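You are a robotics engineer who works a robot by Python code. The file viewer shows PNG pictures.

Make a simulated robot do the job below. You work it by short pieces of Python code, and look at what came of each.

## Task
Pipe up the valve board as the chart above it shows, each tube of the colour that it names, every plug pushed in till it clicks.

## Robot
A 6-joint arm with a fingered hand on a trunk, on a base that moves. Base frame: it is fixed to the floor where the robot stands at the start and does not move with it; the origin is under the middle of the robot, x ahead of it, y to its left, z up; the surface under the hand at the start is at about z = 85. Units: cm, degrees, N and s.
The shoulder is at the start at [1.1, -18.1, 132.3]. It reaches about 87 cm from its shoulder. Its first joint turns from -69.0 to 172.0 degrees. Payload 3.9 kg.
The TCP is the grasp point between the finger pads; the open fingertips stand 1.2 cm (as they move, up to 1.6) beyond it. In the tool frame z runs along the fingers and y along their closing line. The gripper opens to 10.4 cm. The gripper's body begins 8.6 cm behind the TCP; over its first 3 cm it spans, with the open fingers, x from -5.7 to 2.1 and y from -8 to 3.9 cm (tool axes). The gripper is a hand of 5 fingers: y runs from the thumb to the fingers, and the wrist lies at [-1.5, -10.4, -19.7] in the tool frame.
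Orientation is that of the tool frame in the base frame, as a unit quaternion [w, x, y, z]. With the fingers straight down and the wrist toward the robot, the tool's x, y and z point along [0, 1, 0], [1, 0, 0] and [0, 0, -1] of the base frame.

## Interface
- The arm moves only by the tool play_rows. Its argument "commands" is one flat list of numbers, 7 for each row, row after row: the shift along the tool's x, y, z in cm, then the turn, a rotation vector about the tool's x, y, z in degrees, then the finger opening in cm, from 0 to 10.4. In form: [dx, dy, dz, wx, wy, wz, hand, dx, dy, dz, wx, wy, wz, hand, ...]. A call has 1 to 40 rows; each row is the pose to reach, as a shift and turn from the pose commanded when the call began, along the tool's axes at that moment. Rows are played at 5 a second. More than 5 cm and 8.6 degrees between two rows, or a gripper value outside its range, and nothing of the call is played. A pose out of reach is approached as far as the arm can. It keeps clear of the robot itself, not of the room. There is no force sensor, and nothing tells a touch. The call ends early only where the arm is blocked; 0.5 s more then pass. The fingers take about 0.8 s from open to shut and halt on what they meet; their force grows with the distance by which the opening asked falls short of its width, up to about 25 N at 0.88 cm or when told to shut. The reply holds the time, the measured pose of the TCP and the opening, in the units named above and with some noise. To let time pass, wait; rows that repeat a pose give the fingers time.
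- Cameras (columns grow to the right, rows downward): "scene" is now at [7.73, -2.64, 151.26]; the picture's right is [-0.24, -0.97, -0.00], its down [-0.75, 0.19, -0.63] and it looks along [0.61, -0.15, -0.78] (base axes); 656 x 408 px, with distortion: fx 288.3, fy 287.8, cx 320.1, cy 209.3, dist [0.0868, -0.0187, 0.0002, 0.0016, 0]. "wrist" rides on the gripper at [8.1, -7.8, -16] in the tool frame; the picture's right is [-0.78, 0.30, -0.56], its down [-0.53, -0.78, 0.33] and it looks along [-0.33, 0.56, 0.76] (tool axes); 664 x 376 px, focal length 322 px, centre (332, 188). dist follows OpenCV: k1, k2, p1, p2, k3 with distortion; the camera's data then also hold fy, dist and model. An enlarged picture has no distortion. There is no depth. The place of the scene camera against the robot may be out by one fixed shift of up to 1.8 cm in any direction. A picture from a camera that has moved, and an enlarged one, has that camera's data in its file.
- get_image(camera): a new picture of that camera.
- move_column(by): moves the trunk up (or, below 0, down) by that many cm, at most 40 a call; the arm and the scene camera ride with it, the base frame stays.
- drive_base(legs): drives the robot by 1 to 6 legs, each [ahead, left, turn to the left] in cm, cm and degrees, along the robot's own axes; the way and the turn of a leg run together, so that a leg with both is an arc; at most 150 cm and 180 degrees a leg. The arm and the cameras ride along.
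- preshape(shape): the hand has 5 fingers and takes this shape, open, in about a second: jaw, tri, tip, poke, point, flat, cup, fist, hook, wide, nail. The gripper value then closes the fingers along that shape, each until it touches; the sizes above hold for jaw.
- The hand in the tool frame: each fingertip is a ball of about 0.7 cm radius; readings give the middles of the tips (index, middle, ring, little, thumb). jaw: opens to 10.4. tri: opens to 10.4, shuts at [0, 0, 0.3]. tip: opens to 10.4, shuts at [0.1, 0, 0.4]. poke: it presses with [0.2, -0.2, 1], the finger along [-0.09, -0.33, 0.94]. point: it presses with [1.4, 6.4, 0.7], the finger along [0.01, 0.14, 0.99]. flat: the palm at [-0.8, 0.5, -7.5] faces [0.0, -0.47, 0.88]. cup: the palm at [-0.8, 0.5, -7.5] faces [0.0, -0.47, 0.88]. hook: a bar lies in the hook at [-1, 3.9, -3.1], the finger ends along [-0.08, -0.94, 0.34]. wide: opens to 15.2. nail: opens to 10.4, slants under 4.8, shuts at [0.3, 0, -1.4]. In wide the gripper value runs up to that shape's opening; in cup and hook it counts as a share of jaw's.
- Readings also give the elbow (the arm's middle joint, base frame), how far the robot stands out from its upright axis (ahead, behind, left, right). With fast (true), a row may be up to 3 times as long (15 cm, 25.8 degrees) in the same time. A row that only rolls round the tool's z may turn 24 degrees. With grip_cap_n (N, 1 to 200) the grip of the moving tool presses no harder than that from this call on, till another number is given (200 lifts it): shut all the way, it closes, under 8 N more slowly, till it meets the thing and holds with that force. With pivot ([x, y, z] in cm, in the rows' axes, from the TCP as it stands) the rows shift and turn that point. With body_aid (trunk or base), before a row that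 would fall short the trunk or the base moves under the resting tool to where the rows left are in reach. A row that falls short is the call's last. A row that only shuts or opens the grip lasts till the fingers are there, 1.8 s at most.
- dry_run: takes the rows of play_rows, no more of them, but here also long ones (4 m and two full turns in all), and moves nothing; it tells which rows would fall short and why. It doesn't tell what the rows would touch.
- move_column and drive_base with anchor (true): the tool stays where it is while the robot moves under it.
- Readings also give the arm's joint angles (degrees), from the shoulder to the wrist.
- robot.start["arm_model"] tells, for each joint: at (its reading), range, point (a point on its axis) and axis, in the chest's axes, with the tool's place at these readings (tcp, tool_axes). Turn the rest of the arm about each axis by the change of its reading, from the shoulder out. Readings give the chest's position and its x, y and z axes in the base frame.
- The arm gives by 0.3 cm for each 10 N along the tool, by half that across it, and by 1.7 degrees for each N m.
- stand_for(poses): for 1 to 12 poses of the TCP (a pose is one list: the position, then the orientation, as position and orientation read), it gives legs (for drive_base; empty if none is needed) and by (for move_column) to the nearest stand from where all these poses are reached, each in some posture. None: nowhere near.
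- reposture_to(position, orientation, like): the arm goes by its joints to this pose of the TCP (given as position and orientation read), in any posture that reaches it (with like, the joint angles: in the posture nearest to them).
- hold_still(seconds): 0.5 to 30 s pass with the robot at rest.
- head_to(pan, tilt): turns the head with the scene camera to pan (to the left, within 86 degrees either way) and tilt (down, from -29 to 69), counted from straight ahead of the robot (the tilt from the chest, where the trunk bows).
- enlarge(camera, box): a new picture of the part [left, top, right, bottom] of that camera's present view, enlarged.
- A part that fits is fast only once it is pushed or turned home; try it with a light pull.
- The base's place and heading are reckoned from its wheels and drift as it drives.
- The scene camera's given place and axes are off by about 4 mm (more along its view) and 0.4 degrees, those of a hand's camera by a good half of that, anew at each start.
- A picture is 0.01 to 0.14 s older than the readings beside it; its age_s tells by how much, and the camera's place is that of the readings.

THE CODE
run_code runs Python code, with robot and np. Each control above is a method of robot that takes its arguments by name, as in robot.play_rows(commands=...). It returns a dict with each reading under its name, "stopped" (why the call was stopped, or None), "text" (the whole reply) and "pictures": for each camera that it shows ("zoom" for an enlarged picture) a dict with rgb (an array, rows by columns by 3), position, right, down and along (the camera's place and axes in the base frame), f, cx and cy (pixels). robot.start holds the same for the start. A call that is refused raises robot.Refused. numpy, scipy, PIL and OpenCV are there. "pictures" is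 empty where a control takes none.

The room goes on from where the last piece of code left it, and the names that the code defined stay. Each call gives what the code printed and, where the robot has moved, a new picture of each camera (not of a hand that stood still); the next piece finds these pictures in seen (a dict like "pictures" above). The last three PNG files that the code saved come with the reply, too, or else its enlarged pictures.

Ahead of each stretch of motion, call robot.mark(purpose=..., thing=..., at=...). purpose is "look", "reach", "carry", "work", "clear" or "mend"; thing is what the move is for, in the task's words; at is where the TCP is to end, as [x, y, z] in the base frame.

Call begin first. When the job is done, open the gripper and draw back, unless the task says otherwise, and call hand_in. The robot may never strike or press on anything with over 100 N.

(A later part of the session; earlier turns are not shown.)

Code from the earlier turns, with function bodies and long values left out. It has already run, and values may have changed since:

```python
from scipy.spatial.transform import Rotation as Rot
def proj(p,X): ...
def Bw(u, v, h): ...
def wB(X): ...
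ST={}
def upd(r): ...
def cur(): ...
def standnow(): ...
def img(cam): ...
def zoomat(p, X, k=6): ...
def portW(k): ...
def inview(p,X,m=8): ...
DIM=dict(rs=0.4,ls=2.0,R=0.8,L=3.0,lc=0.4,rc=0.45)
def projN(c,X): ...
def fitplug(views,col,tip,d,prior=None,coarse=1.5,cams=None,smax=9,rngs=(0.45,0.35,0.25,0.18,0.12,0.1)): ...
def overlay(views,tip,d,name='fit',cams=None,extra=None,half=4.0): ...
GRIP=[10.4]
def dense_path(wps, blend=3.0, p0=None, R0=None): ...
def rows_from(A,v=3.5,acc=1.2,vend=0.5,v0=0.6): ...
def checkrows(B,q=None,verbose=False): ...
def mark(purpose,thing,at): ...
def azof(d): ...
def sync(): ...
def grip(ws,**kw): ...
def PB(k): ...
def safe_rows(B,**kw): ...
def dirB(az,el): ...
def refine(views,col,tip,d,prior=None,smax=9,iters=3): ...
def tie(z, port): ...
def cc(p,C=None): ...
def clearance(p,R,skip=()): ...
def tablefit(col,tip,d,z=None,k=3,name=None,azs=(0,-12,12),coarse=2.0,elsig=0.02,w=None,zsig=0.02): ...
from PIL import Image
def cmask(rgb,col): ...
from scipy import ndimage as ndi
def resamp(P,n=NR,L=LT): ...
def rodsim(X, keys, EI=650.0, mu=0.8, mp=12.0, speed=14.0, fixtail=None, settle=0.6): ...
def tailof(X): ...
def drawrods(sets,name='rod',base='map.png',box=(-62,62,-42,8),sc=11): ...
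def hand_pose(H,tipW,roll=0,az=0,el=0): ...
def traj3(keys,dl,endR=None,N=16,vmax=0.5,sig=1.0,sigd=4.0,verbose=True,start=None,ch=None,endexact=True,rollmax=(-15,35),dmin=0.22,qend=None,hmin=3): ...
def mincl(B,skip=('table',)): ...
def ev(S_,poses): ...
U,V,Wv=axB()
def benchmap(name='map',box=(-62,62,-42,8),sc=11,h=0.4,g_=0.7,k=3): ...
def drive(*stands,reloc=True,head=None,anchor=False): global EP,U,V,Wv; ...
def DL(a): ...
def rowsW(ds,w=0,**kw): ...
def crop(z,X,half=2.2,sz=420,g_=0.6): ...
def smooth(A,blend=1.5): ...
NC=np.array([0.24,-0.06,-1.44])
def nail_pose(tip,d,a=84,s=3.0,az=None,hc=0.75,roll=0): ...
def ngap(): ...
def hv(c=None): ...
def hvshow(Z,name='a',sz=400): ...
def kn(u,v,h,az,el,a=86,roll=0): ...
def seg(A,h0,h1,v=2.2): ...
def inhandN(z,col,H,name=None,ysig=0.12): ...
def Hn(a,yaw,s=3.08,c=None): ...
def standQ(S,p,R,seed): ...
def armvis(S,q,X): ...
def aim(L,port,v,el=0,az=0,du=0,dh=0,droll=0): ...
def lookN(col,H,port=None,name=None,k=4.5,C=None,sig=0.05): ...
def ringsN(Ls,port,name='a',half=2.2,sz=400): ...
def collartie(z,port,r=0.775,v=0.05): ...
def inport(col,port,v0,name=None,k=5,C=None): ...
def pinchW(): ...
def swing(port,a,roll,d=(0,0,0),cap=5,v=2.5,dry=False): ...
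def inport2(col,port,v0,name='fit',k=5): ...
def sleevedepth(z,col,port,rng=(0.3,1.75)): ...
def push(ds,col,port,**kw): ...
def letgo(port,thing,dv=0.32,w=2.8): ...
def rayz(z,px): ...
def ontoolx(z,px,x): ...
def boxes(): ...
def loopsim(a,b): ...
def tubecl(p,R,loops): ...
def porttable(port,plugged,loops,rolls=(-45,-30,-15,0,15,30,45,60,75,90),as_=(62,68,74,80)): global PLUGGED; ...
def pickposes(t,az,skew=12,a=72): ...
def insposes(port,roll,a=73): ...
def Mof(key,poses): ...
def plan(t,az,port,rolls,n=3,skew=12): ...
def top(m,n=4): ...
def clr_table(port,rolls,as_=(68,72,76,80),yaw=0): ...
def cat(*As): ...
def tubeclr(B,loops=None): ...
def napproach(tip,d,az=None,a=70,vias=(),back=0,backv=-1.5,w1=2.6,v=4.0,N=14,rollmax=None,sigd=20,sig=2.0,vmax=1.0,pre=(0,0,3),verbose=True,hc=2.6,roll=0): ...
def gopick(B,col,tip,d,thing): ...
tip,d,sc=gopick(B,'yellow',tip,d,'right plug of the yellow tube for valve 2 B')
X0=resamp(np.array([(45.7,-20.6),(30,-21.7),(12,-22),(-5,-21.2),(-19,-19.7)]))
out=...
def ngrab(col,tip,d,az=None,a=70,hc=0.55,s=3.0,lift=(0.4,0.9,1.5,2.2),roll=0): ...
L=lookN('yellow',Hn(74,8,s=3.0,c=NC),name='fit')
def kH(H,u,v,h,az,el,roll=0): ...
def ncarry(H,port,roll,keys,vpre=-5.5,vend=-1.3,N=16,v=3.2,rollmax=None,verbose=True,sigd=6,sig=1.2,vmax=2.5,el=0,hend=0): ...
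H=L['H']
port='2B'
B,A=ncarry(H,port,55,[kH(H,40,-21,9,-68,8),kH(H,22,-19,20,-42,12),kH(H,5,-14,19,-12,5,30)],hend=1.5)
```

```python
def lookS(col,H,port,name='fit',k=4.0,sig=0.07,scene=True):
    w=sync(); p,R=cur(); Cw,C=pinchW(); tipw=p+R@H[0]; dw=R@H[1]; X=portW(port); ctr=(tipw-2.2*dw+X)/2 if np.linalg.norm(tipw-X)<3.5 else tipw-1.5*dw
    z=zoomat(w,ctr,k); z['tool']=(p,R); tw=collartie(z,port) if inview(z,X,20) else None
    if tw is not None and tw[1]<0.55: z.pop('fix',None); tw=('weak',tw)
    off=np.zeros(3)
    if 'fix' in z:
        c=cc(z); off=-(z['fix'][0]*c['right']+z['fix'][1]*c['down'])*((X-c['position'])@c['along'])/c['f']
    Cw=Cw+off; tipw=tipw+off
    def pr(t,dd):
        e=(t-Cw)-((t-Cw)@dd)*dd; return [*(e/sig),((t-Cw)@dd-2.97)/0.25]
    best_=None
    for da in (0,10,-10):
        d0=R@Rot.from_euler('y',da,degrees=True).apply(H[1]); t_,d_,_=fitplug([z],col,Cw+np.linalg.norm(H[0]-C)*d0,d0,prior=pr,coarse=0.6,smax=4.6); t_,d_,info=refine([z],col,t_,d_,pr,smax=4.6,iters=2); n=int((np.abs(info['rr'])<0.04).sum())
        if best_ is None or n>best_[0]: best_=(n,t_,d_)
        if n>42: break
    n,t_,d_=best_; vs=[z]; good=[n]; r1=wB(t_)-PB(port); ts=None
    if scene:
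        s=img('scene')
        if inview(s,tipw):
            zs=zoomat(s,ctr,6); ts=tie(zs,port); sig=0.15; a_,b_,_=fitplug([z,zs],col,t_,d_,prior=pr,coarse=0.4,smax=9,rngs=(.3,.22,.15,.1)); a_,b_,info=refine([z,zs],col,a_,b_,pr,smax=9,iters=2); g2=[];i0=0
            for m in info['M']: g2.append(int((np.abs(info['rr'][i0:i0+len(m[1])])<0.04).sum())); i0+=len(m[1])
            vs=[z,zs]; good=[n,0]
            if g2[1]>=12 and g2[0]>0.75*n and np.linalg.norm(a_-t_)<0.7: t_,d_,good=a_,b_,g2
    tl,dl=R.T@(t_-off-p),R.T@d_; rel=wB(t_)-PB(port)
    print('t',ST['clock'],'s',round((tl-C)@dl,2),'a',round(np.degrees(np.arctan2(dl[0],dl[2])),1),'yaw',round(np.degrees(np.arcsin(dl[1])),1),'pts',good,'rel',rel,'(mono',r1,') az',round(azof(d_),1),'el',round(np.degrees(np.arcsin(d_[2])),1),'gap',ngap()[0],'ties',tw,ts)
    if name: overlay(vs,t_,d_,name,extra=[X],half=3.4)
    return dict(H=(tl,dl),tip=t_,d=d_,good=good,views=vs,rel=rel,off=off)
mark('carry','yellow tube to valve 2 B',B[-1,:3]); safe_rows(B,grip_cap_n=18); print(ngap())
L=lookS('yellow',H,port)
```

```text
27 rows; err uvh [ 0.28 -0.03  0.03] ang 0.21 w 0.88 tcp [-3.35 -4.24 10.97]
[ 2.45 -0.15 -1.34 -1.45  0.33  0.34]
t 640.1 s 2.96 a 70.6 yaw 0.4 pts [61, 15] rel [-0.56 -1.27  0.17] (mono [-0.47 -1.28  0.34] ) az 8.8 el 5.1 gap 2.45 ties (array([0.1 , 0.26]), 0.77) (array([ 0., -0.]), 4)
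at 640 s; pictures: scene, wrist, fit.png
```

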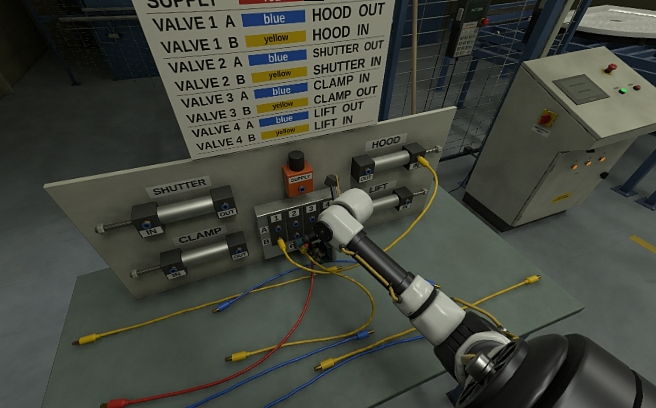

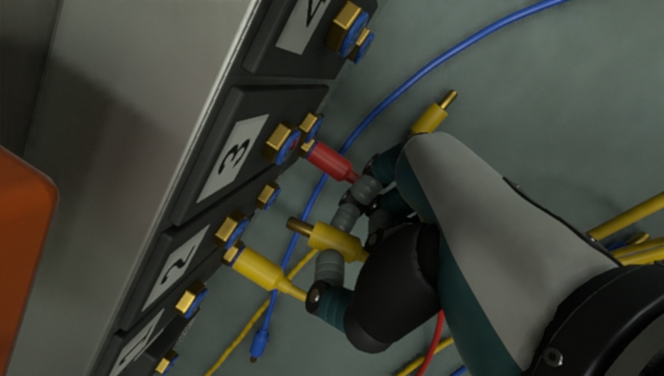

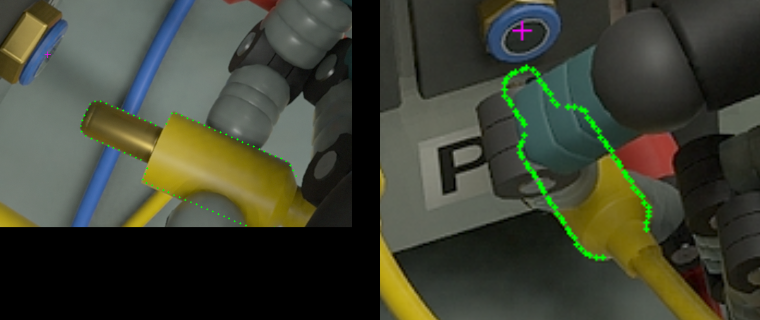

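```python
def aim(L,port,v,el=0,az=0,du=0,dh=0,droll=0,rot=True):
    p,R=cur(); d=L['d']; t=dirB(az,el); ax=np.cross(d,t); s=np.linalg.norm(ax); Rn=(Rot.from_rotvec(ax/s*np.arcsin(s)).as_matrix() if (s>1e-6 and rot) else np.eye(3))@R
    Rn=Rot.from_rotvec(t*np.radians(droll)).as_matrix()@Rn
    return p+(portW(port)+v*V+du*U+dh*Wv-L['tip'])+(R-Rn)@L['H'][0],Rn
def goaim(L,port,v,**kw):
    pn,Rn=aim(L,port,v,**kw); B=rows_from(dense_path([(pn,Rn,0)],blend=0),v=2.0,v0=0.7,vend=0.3); B[:,7]=0; ck=checkrows(B); cl=mincl(B,skip=('table','port'+port)); print(ck,cl); assert ck['margin']>1.5 and cl[0]>0; safe_rows(B)
mark('work','yellow tube plug into valve 2 B',cur()[0]+2.9*V+0.5*U)
goaim(L,port,-0.4); L=lookS('yellow',L['H'],port)
```

```text
{'margin': 25.2, 'maxstep': 3.1, 'arm_clear': 22.4, 'q': array([  9.,  31., 104.,  40., -90., 131.])} (0.4, 'portP', 5)
4 rows; err uvh [0.25 0.01 0.07] ang 0.27 w 0.87 tcp [-3.37 -3.42 11.15]
t 641.6 s 2.96 a 68.8 yaw 0.4 pts [68, 12] rel [-0.05 -0.35 -0.07] (mono [ 0.13 -0.36  0.26] ) az 1.2 el -1.2 gap 2.45 ties (array([0.17, 0.17]), 0.98) (array([-0.01, -0.  ]), 2)
at 642 s; pictures: scene, wrist, fit.png
```

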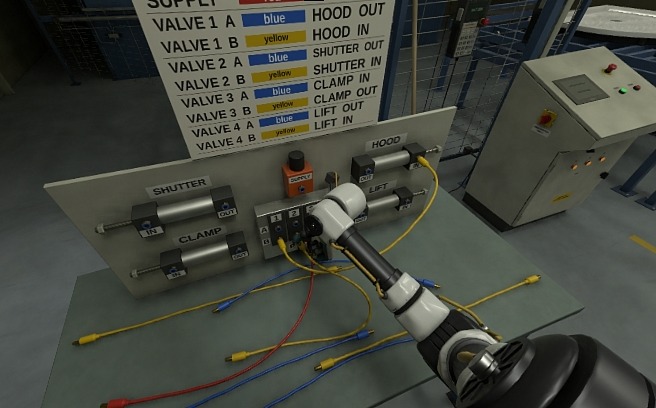

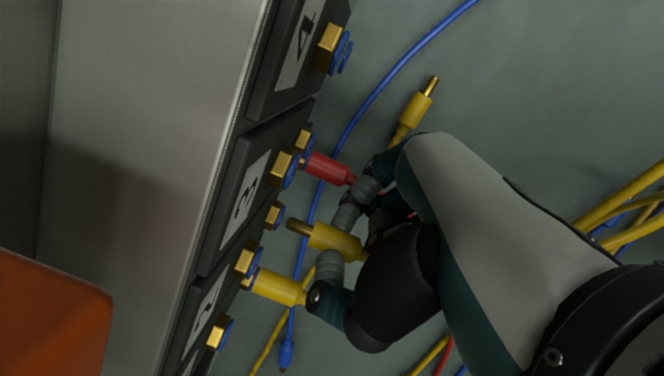

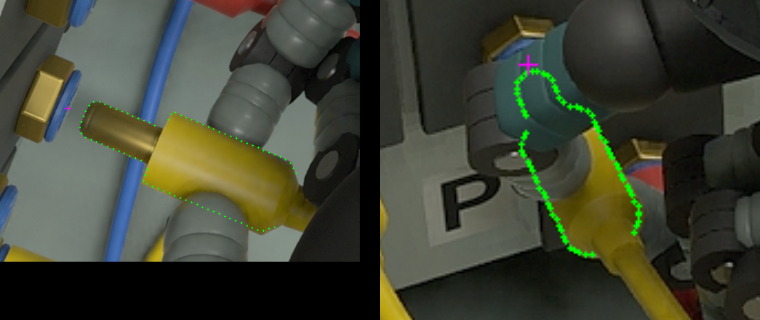

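```python
CV=[0.0]; sync(); v_ref=wB(cur()[0])[1]; Z=[]
push([(0,0.3,-0.02),(0,0.6,-0.02),(0,0.9,-0.02),(0,1.15,-0.02)],'yellow',port)
```

```text
t 643.1 depth (1.02, 0.01) tie (array([0.01, 0.2 ]), 0.93) cmd 1.15 moved 0.76 pinch [-0.07 -2.85  0.19] [ 2.59 -0.17 -1.41 -1.61  0.41  0.17]
at 643 s; pictures: scene, wrist, a.png
```

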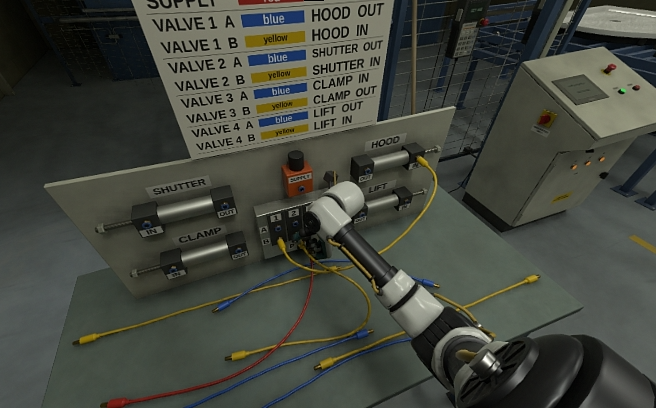

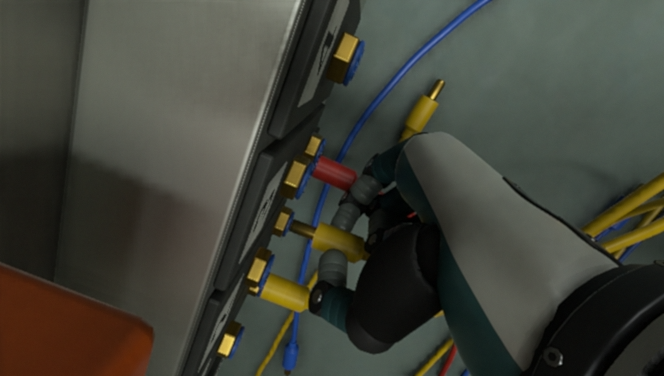

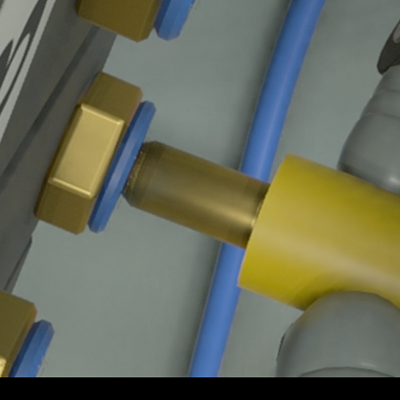

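```python
rowsW([(0,-0.4,0)]); CV[0]-=0.4
for sg in (0.07,0.6): L=lookS('yellow',L['H'],port,sig=sg,scene=False,name=None)
L=lookS('yellow',L['H'],port,name=None)
z,zs=L['views']; X=portW(port); Image.fromarray(np.hstack([crop(z,X-1.2*V,half=2.6,sz=560),crop(zs,X-1.8*V,half=3.0,sz=560)])).save('a.png'); overlay(L['views'],L['tip'],L['d'],'fit',extra=[X],half=3.0)
c=cc(z); r_=X-c['position']; r_/=np.linalg.norm(r_); print('ray',np.round([r_@U,r_@V,r_[2]],2),'pinch',wB(pinchW()[0])-PB(port),'off',np.round([L['off']@U,L['off']@V,L['off'][2]],2))
```

```text
t 643.7 s 2.92 a 75.5 yaw -5.4 pts [66] rel [0.15 0.03 0.44] (mono [0.15 0.03 0.44] ) az -1.0 el 7.3 gap 2.4 ties (array([0.22, 0.07]), 0.94) None
t 643.7 s 2.93 a 76.1 yaw -5.6 pts [66] rel [0.22 0.02 0.53] (mono [0.22 0.02 0.53] ) az -1.4 el 7.9 gap 2.4 ties (array([0.2 , 0.08]), 0.94) None
t 643.7 s 2.9 a 66.1 yaw -1.2 pts [62, 20] rel [-0.13  0.02 -0.09] (mono [0.17 0.02 0.43] ) az 4.2 el -1.4 gap 2.4 ties (array([0.2 , 0.08]), 0.94) (array([-0., -0.]), 2)
ray [-0.49  0.03 -0.87] pinch [ 0.02 -3.09  0.09] off [-0.01  0.21 -0.01]
at 644 s; pictures: scene, wrist, a.png, fit.png
```

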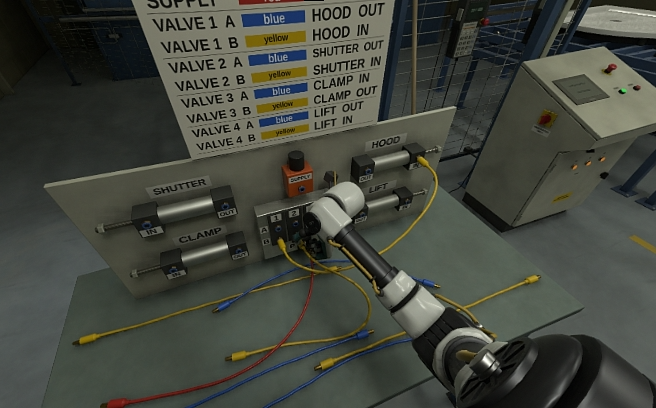

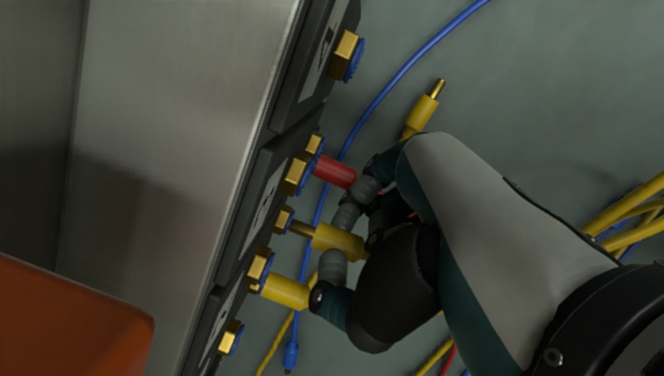

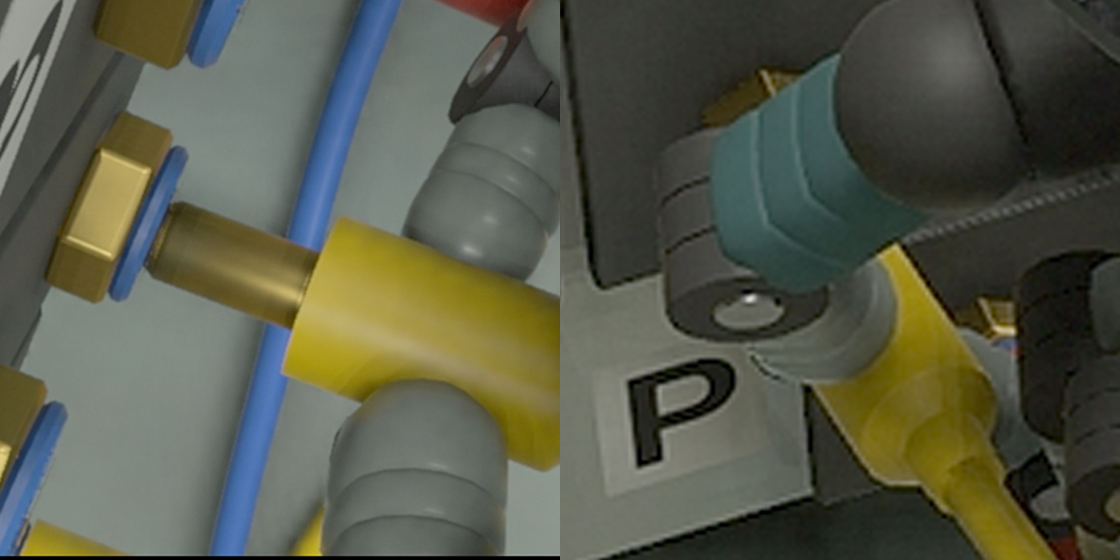

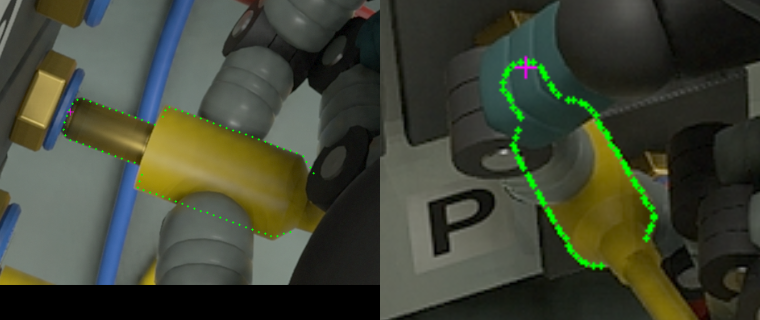

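```python
def sleevedepth(z,col,port,rng=(-0.5,1.75)):
    c=cc(z); X=portW(port); th=np.linspace(0,2*np.pi,90,endpoint=False); ring=DIM['R']*(np.cos(th)[:,None]*U+np.sin(th)[:,None]*Wv); sc=c['f']/((X-c['position'])@c['along'])
    m=ndi.gaussian_filter(cmask(z['rgb'],col).astype(np.float32),0.7); fw=proj(c,X+V)-proj(c,X); fw/=np.linalg.norm(fw); lt=np.array([-fw[1],fw[0]]); out=[]
    S=lambda Q:ndi.map_coordinates(m,[Q[...,1],Q[...,0]],order=1)
    for v in np.arange(*rng,0.01):
        P=projN(c,X+(v-DIM['ls'])*V+ring); ctr=P.mean(0); l=(P-ctr)@lt/sc; k=((P-ctr)@fw>=-1)&(abs(l)>0.45)&(abs(l)<0.68); P=P[k]
        Q=P[None]+np.arange(-0.3,0.301,0.05)[:,None,None]*sc*lt; b=(S(Q-0.03*sc*fw)*S(Q-0.12*sc*fw)*S(Q-0.4*sc*fw)-S(Q+0.03*sc*fw)).mean(1); out.append((b.max(),v))
    o=np.array(out); k=o[:,0]>o[:,0].max()-0.05; return round(float(o[k,1].mean()),2),round(float(o[:,0].max()),2)
push([(0.05,-0.15,0.02),(0.17,-0.1,0.06),(0.17,0.15,0.06),(0.17,0.35,0.06)],'yellow',port)
```

```text
t 645.1 depth (0.38, 0.74) tie (array([0.22, 0.11]), 0.92) cmd 1.1 moved 1.01 pinch [ 0.04 -2.66  0.15] [ 2.44 -0.13 -1.33 -1.73  0.31  0.14]
at 645 s; pictures: scene, wrist, a.png
```

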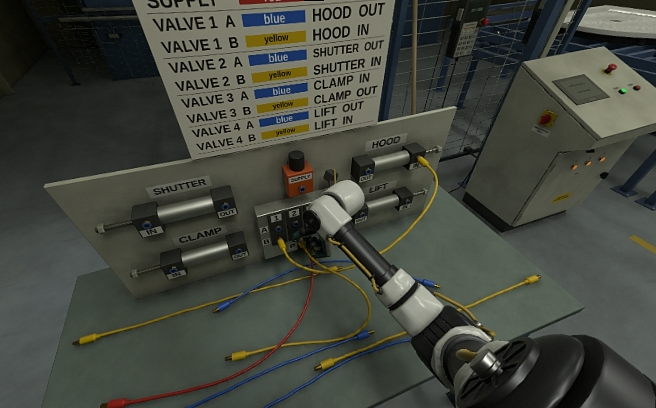

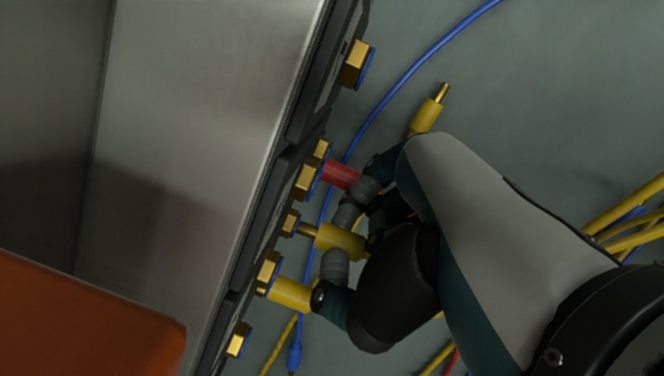

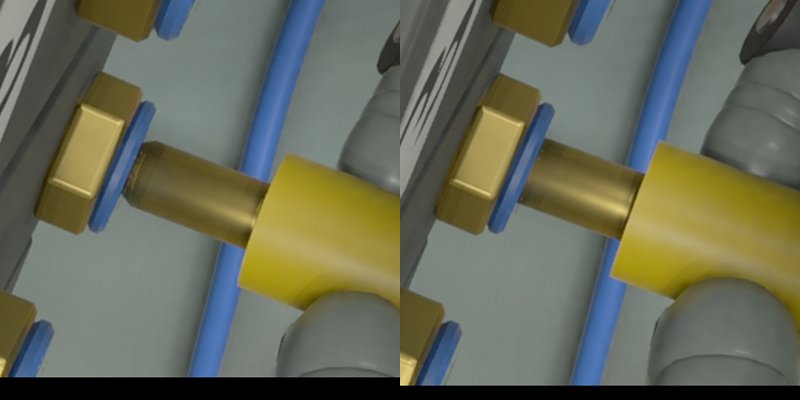

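```python
push([(-0.08,0.2,0.02),(-0.14,0.45,0.03),(-0.15,0.75,0.03)],'yellow',port,grip_cap_n=25)
L=inport2('yellow',port,0.85)
```

```text
t 646.3 depth (0.69, 0.5) tie (array([0.19, 0.08]), 0.9) cmd 1.85 moved 1.5 pinch [ 0.15 -2.23  0.15] [ 2.25 -0.03 -1.33 -1.66  0.31 -0.01]
t 646.3 depth 0.71 az 5.1 el 0.7 a 66.7 pts [39, 15] tie (array([0.17, 0.13]), 0.9) (array([-0.01, -0.02]), 2) pinch FK [ 0.15 -2.23  0.15] gap 2.25
at 646 s; pictures: scene, wrist, a.png, fit.png
```

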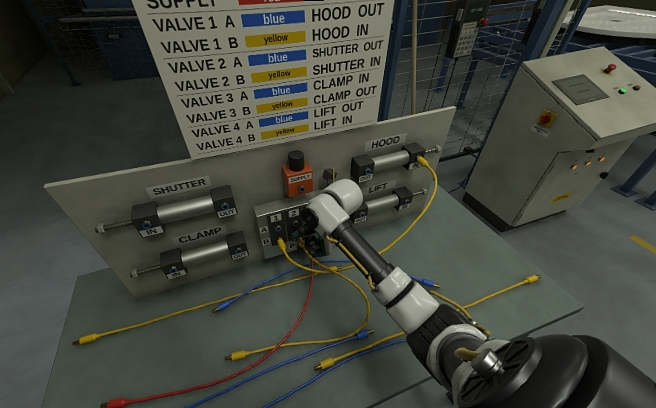

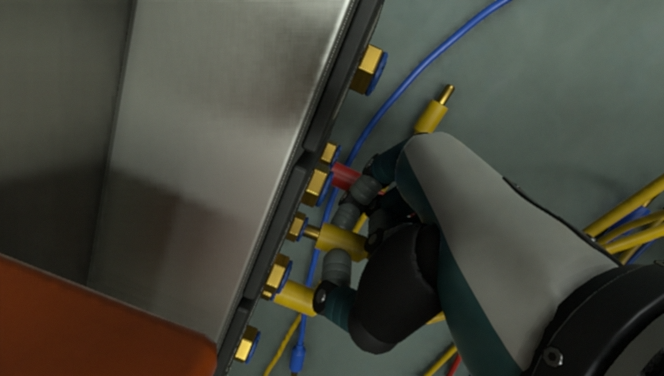

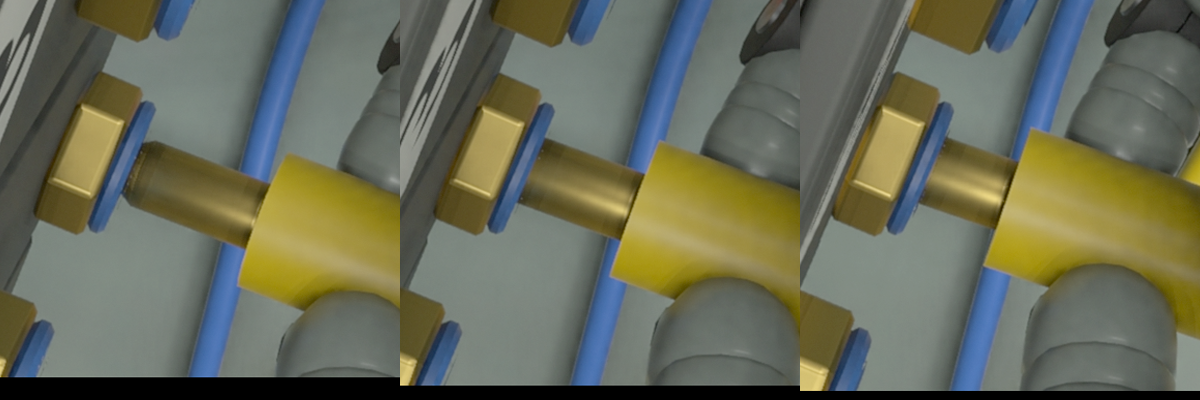

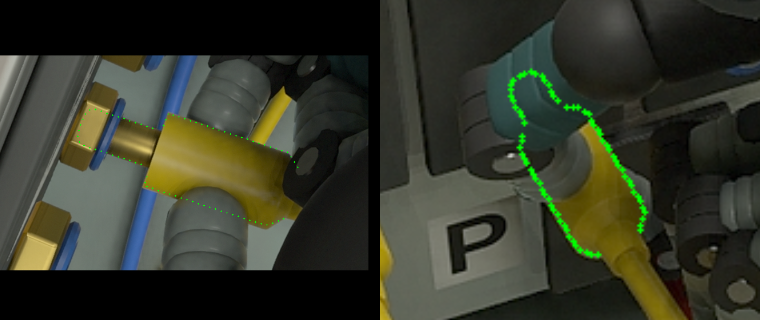

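```python
push([(-0.15,-0.1,0.0),(-0.3,-0.1,0.02),(-0.33,0.1,0.02)],'yellow',port)
L=inport2('yellow',port,0.85)
```

```text
t 647.2 depth (0.92, 0.92) tie (array([0.05, 0.14]), 0.89) cmd 1.95 moved 1.78 pinch [-0.16 -1.96 -0.03] [ 2.25 -0.03 -1.33 -1.66  0.31 -0.01]
t 647.2 depth 0.85 az 1.7 el 2.2 a 70.2 pts [37, 28] tie (array([0.05, 0.14]), 0.9) (array([ 0., -0.]), 2) pinch FK [-0.16 -1.96 -0.03] gap 2.25
at 647 s; pictures: scene, wrist, a.png, fit.png
```

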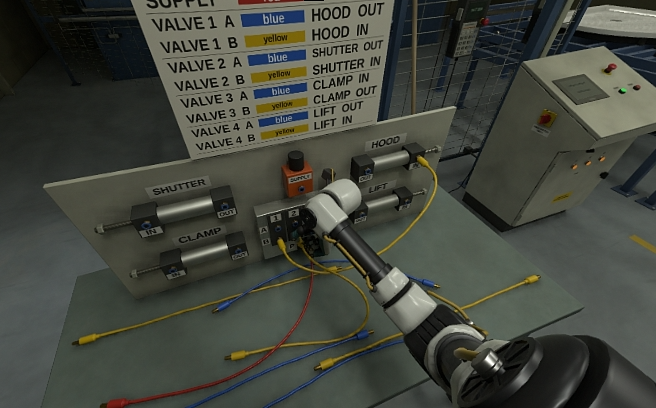

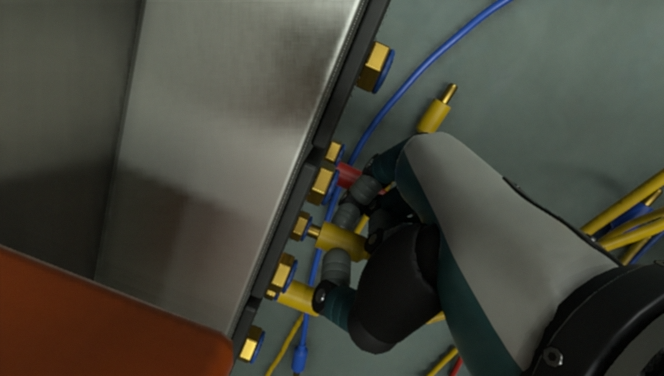

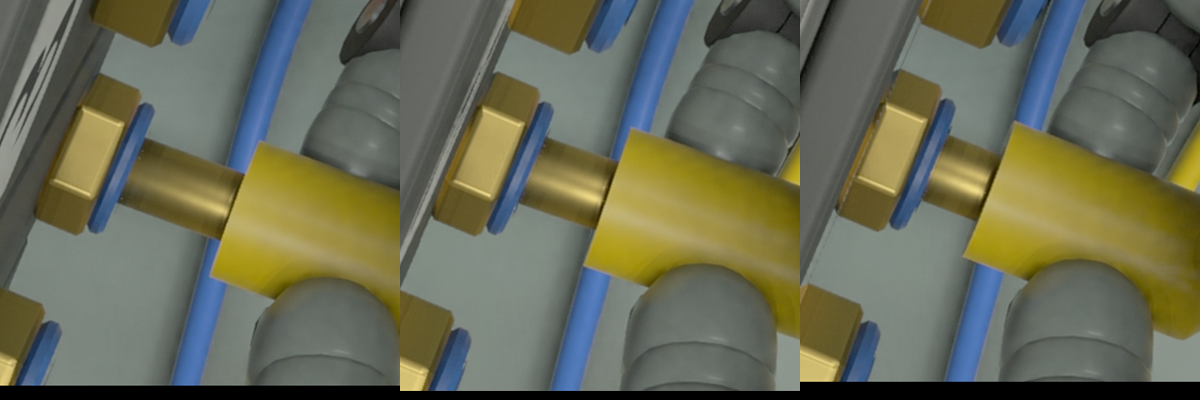

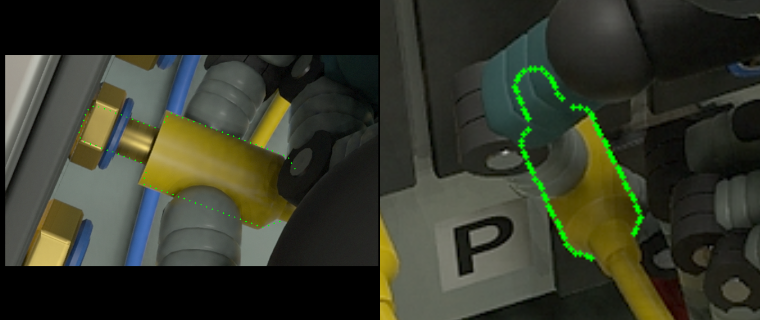

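```python
p,R=cur(); cl=clearance(p+0.75*V,R,skip=('port'+port,)); print(cl,np.degrees(np.arcsin(-R[2,1])))
assert cl[0][0]>0
push([(-0.03,0.3,0.03),(-0.06,0.6,0.05),(-0.09,0.9,0.06),(-0.11,1.15,0.06)],'yellow',port)
```

```text
[(0.4, 'portP', 5), (0.8, 'port2A', 1)] 54.37827549586883
t 648.3 depth (1.74, 0.64) tie (array([0.55, 0.25]), 0.0) cmd 3.1 moved 2.43 pinch [-0.31 -1.3   0.01] [ 2.25 -0.03 -1.33 -1.66  0.31 -0.01]
at 648 s; pictures: scene, wrist, a.png
```

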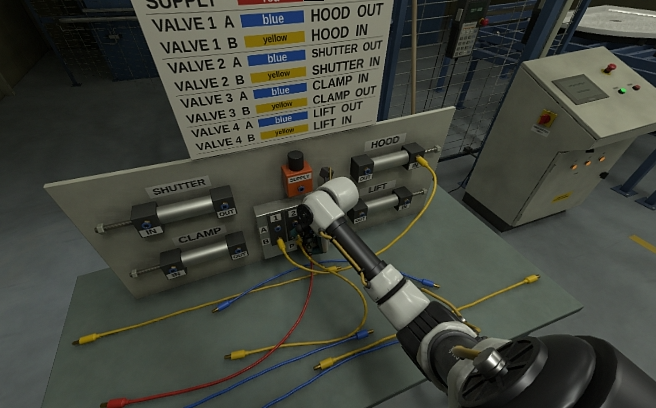

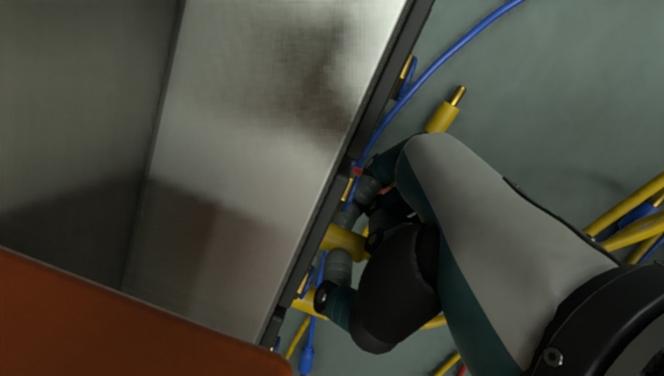

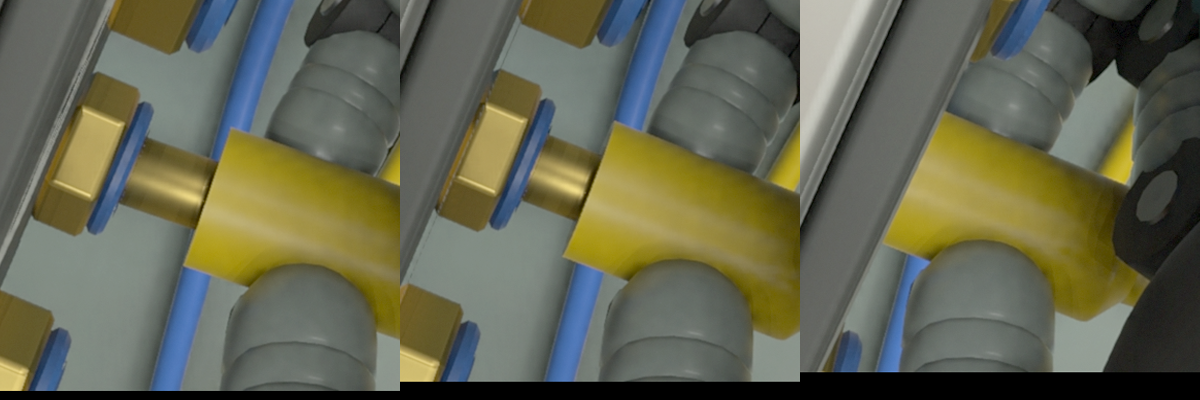

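```python
push([(0,0.2,0)],'yellow',port)
push([(0.05,-0.45,0),(0.1,-0.85,-0.02),(0.14,-1.15,-0.04)],'yellow',port)
```

```text
t 648.7 depth (1.68, 0.53) tie (array([0.53, 0.26]), 0.02) cmd 3.3 moved 2.47 pinch [-0.32 -1.27  0.01] [ 2.25 -0.03 -1.33 -1.66  0.31 -0.01]
t 649.6 depth (1.57, 0.99) tie (array([0.13, 0.05]), 0.57) cmd 2.15 moved 2.37 pinch [-0.19 -1.29  0.11] [ 2.34 -0.08 -1.33 -1.65  0.31  0.15]
at 650 s; pictures: scene, wrist, a.png
```

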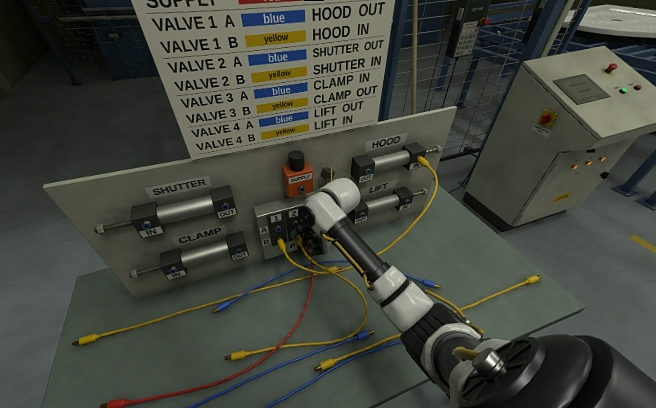

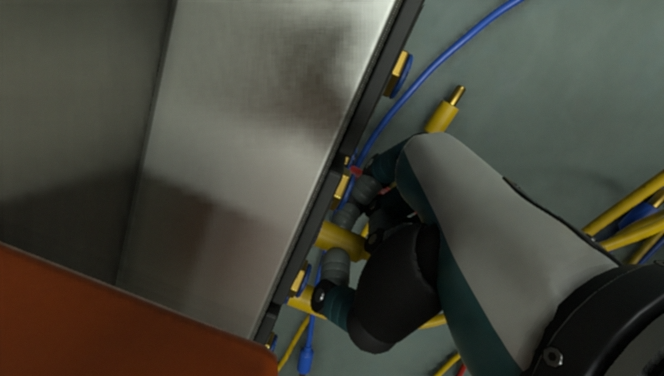

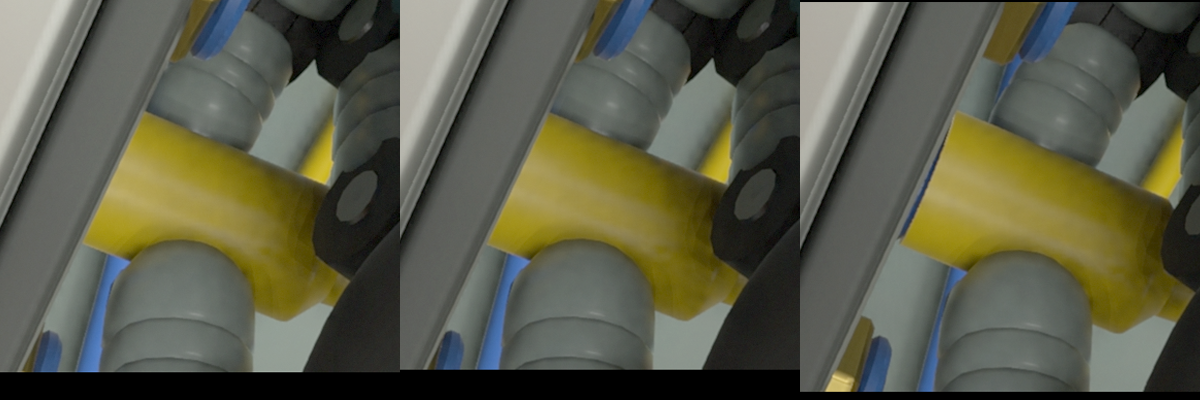

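```python
letgo('2B','yellow tube plug in valve 2 B',dv=0.22,w=2.1); benchmap()
```

```text
at 651 s; pictures: scene, wrist, map.png
```

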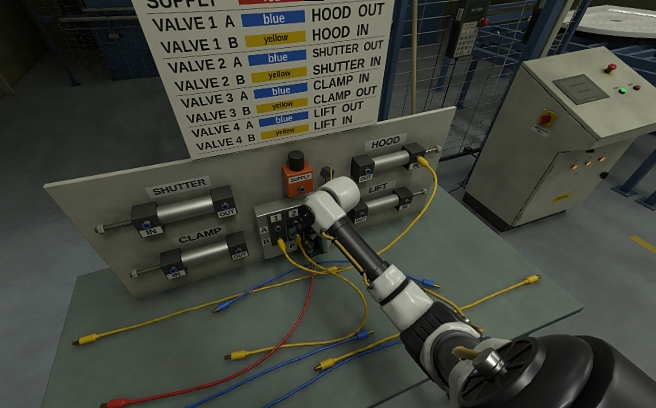

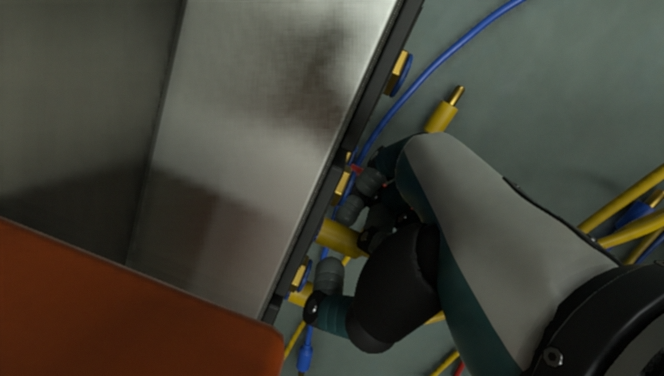

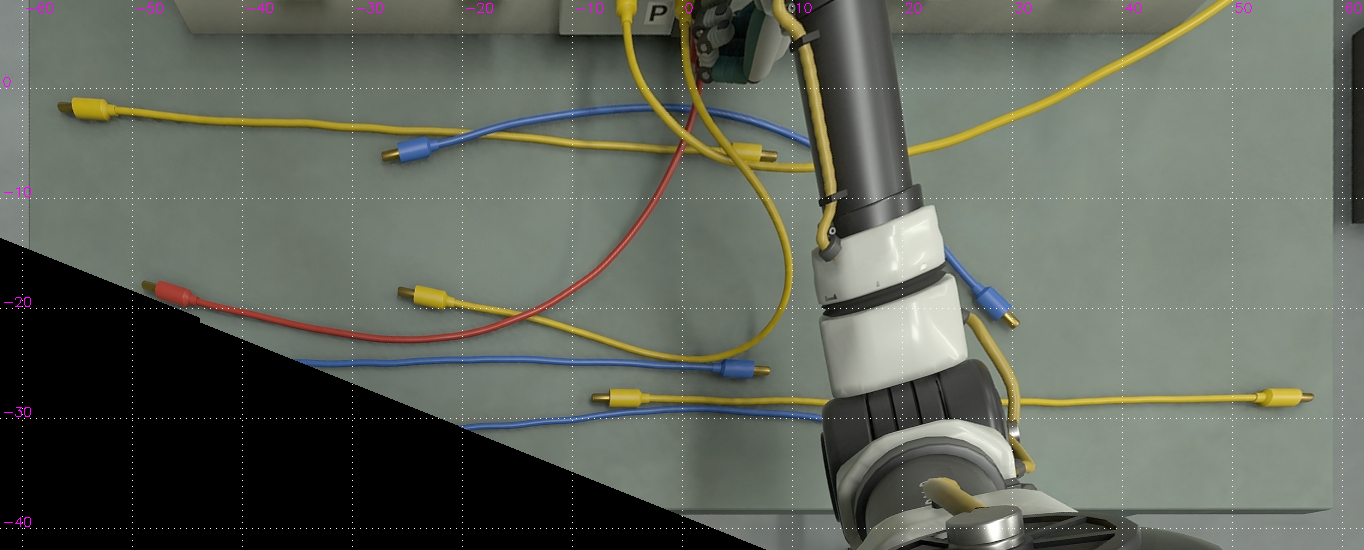

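```python
s=img('scene'); tip,d,sc=tablefit('yellow',Bw(57,-28,0.75),dirB(-89,0),k=6,w=s,coarse=1.0,name='fit')
clr_table('3B',(38,42,46,50),as_=(68,74)); 
S_=np.vstack([standnow(),[[u,v,h,134.8] for u in (-20,-17,-14,-11,-8) for v in (-60.5,-63) for h in (0,6,12,18)]])
for sk in (14,20):
    M,QQ=ev(S_,pickposes((57,-28),-89,sk,a=70)+insposes('3B',45,70)); m=M.min(0); print(sk,'here',M[:,0].round(0),QQ[:2,0].round(0))
    for i in np.argsort(-m)[:4]: print('  ',S_[i],M[:,i].round(0))
```

```text
plug [ 56.79 -28.22   0.74] az -90.0 el -0.4 score 0.94
3B 68 [(38, 0.9, 'supply', 'cam'), (42, 1.1, 'port2A', 1), (46, 1.2, 'port2A', 1), (50, 1.1, 'port3A', 1)]
3B 74 [(38, 0.6, 'supply', 'cam'), (42, 0.7, 'board', 'cam'), (46, 0.7, 'board', 'cam'), (50, 0.7, 'board', 'cam')]
14 here [-55. -50.  24.  23.] [[  9.  50.  27.  22. -79. 146.]
 [ 20.  54.  16.  16. -75. 145.]]
   [-14.  -60.5  12.  134.8] [19. 15. 14. 18.]
   [-11.  -63.   12.  134.8] [17. 14. 13. 14.]
   [ -8.  -63.    6.  134.8] [17. 12. 10. 18.]
   [ -8.  -63.    0.  134.8] [14. 15. 10. 12.]
20 here [-53.  13.  24.  23.] [[  6.  51.  29.  22. -75. 145.]
 [  4.  56.  33.  26. -79. 147.]]
   [-14.  -60.5  12.  134.8] [20. 16. 14. 18.]
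   [-14.  -63.   12.  134.8] [14. 21. 16. 18.]
   [-17.  -60.5  18.  134.8] [19. 14. 20. 21.]
   [-11.  -63.   12.  134.8] [18. 16. 13. 14.]
at 651 s; pictures: fit.png
```

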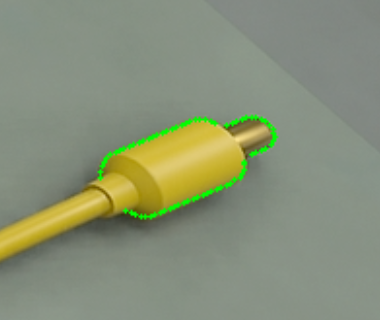

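```python
S1=(-17,-60.4,18); S0=standnow(); sh=(S0[0]-S1[0])*U+(S0[1]-S1[1])*V
B=napproach(tip+sh,d,az=-71,a=70,hc=3.6,vias=[kn(6,-9,18,0,0,a=70),kn(25,-20,17,-35,0,a=70)],back=3.0,backv=-2.2,pre=(-2,0,3),w1=2.6)
print(tubeclr(B,['1B'])); B[:4,7]=GRIP[0]
assert checkrows(B)['margin']>3 and mincl(B[3:])[0]>0.8
mark('reach','right plug of the yellow tube for valve 3 B',nail_pose(tip,d,a=70,az=-71,hc=0.6)[0]); safe_rows(B)
drive(S1); tip,d,sc=tablefit('yellow',tip,d,name='fit',k=3.5,elsig=0.05,zsig=0.03)
```

```text
[-1. -4. 13.] az 1 el 0 roll 54 [  6.  38. 108.  46. -89. 135.] det -0.7
[ 4. -9. 15.] az 3 el -10 roll 45 [  1.  54. 114.  59. -96. 138.] det -0.42
[ 11. -14.  16.] az -1 el -23 roll 33 [  -5.   67.  113.   70. -101.  142.] det -0.27
[ 18. -17.  14.] az -14 el -33 roll 22 [ -11.   74.  106.   76. -103.  145.] det -0.22
[ 26. -20.  11.] az -31 el -36 roll 12 [ -17.   77.   96.   76. -103.  147.] det -0.22
[ 34. -23.  10.] az -46 el -31 roll 2 [ -22.   77.   87.   71. -103.  149.] det -0.22
[ 42. -26.   8.] az -57 el -20 roll -3 [-25.  73.  78.  61. -98. 155.] det -0.28
[ 49. -28.   5.] az -71 el 0 roll 0 [-26.  68.  69.  50. -88. 172.] det -0.38
21 {'margin': 2.6, 'maxstep': 7.9, 'arm_clear': 20.2, 'q': array([-10.,  58.,  52.,  34., -86., 160.])} (1.2, 'portHOOD_IN', 'cam') tubes 0.4
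[3.5, 4.7, 6.3, 7.8, 8.6, 8.2, 7.7, 7.8, 5.9, 1.7, 0.4, 1.6, 2.9, 3.2, 4.3, 5.8, 7.1, 8.1, 9.0, 9.5, 9.9]
Traceback (most recent call last):
  File "code314", line 4, in <module>
    assert checkrows(B)['margin']>3 and mincl(B[3:])[0]>0.8
           ^^^^^^^^^^^^^^^^^^^^^^^^^^^^^^^^^^^^^^^^^^^^^^^^
AssertionError
at 651 s; pictures: none, as the robot has not moved
```

```python
B=napproach(tip+sh,d,az=-69,a=70,hc=3.2,vias=[kn(6,-10,18,0,0,a=70),kn(27,-22,17,-30,0,a=70)],back=3.0,backv=-2.2,pre=(0,0,2.0),w1=2.6,sigd=12,sig=1.5)
print(tubeclr(B,['1B'])); B[:4,7]=GRIP[0]
assert checkrows(B)['margin']>4 and mincl(B[3:])[0]>0.8
mark('reach','right plug of the yellow tube for valve 3 B',nail_pose(tip,d,a=70,az=-69,hc=0.6)[0]); safe_rows(B)
drive(S1); tip,d,sc=tablefit('yellow',tip,d,name='fit',k=3.5,elsig=0.05,zsig=0.03)
```

```text
[-1. -4. 13.] az 1 el 0 roll 54 [  6.  38. 108.  46. -89. 135.] det -0.7
[  4. -10.  15.] az 3 el -11 roll 44 [ -0.  55. 116.  59. -97. 141.] det -0.39
[ 11. -15.  16.] az -4 el -23 roll 31 [  -6.   68.  115.   70. -102.  146.] det -0.24
[ 19. -18.  13.] az -20 el -32 roll 20 [ -13.   75.  107.   76. -103.  151.] det -0.21
[ 27. -21.  11.] az -40 el -33 roll 8 [ -19.   77.   97.   75. -104.  154.] det -0.21
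[ 36. -24.   9.] az -53 el -25 roll -2 [ -24.   76.   87.   67. -103.  157.] det -0.22
[ 44. -26.   7.] az -61 el -14 roll -4 [-23.  70.  75.  55. -98. 159.] det -0.33
[ 51. -28.   4.] az -69 el 0 roll 0 [-18.  62.  60.  41. -86. 163.] det -0.46
20 {'margin': 9.3, 'maxstep': 8.1, 'arm_clear': 19.8, 'q': array([-11.,  58.,  53.,  34., -85., 159.])} (2.1, 'portHOOD_IN', 'cam') tubes 0.0
[3.5, 4.8, 6.3, 7.9, 9.1, 9.0, 8.6, 8.7, 5.8, 1.5, 0.0, 1.7, 3.2, 3.1, 4.1, 5.9, 7.9, 9.4, 10.0, 10.0]
20 rows; err uvh [-0.02  0.22 -0.67] ang 0.38 w 2.56 tcp [ 50.88 -27.92   1.09]
shift [ 0. -0.] 0.01 n 14 res 0.03
stand [-16.57 -60.24  18.31 134.92]
plug [ 56.88 -28.22   0.75] az -89.5 el -0.2 score 0.76
at 657 s; pictures: scene, wrist, fit.png
```

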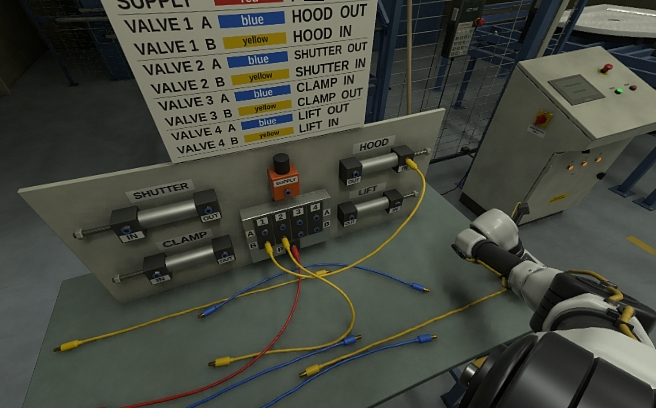

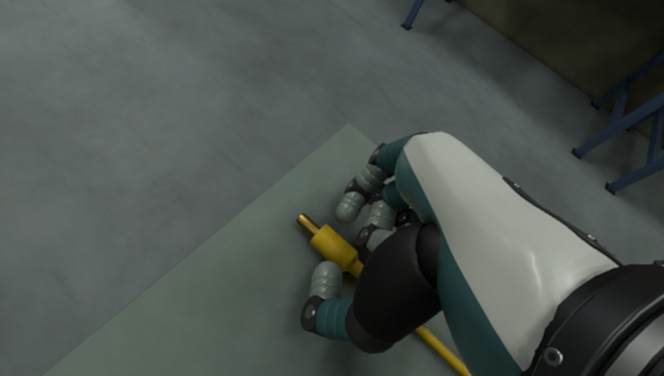

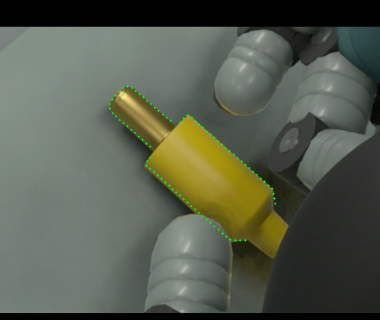

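```python
print(wB(cur()[0]),wB(sync()['tool'][0]))
Z=ngrab('yellow',tip,d,az=-70,a=70)
L=lookN('yellow',Hn(74,8,s=3.0,c=NC),name='fit')
H=Hn(72,3,s=3.0,c=NC+[0.08,-0.08,0]); port='3B'
X0=resamp(np.array([(56.9,-28.2),(35,-28.6),(12,-28.6),(-8,-28.1)])); K=[(48,-26,10,-68,5),(28,-21,20,-42,10),(10,-14,19,-12,5),(2.3,-5.5,13.5,0,0),(2.3,0,11.9,0,0)]
out=rodsim(X0,K); print(tailof(out[-1]),[round(X[:,1].min()) for X in out])
B,A=ncarry(H,port,45,[kH(H,*K[0]),kH(H,*K[1]),kH(H,*K[2],25)],hend=1.5); print(tubeclr(B,['1B']))
```

```text
[ 54.27 -27.84   0.77] [ 54.27 -27.84   0.77]
660.2 [ 2.68 -0.14 -1.21 -1.49  0.32  0.35] 1.11 hc 0.7
660.9 [ 2.6  -0.13 -1.35 -1.44  0.4   0.26] 1.04 hc 0.7
662.4 [ 2.54 -0.16 -1.28 -1.44  0.35  0.26] 0.93 hc 3.07
t 662.4 s 3.03 a 74.5 yaw 8.0 pts 67 rel None az -77.0 el 4.0 gap 2.54
[-10.1 -28.    0.3  88.2] [-31, -32, -29, -28, -29, -29]
[ 54. -28.   2.] az -72 el 2 roll 0 [-12.  58.  54.  35. -85. 160.] det -0.51
[ 49. -27.   5.] az -61 el 1 roll -11 [ -19.   59.   73.   29. -100.  160.] det -0.53
[ 43. -24.   7.] az -43 el 5 roll -15 [ -26.   58.   92.   16. -104.  160.] det -0.46
[ 34. -22.  10.] az -26 el 14 roll -14 [ -33.   52.  109.   -4. -104.  161.] det -0.38
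[ 26. -21.  14.] az -20 el 24 roll -7 [ -34.   44.  122.  -20. -104.  160.] det -0.32
[ 20. -19.  16.] az -22 el 24 roll 3 [ -26.   35.  128.  -21. -103.  153.] det -0.32
[ 13. -16.  15.] az -17 el 16 roll 16 [ -16.   30.  129.   -9. -103.  143.] det -0.34
[  6. -12.  14.] az -7 el 8 roll 29 [  -7.   30.  127.   11. -102.  136.] det -0.38
[ 1. -8. 12.] az 0 el 0 roll 45 [  2.  33. 116.  33. -96. 132.] det -0.58
27 {'margin': 10.8, 'maxstep': 7.5, 'arm_clear': 20.0, 'q': array([ 10.,  28., 105.,  29., -95., 125.])} (1.8, 'port2B', 0) tubes 4.1
[11.1, 9.3, 7.0, 5.1, 4.6, 5.3, 4.1, 5.5, 8.0, 11.4, 10.7, 10.6, 11.2, 11.4, 11.1, 10.2, 9.4, 9.1, 9.0, 8.8, 8.1, 6.9, 5.6, 4.8, 5.1, 4.8, 4.8]
at 662 s; pictures: scene, wrist, a.png, fit.png
```

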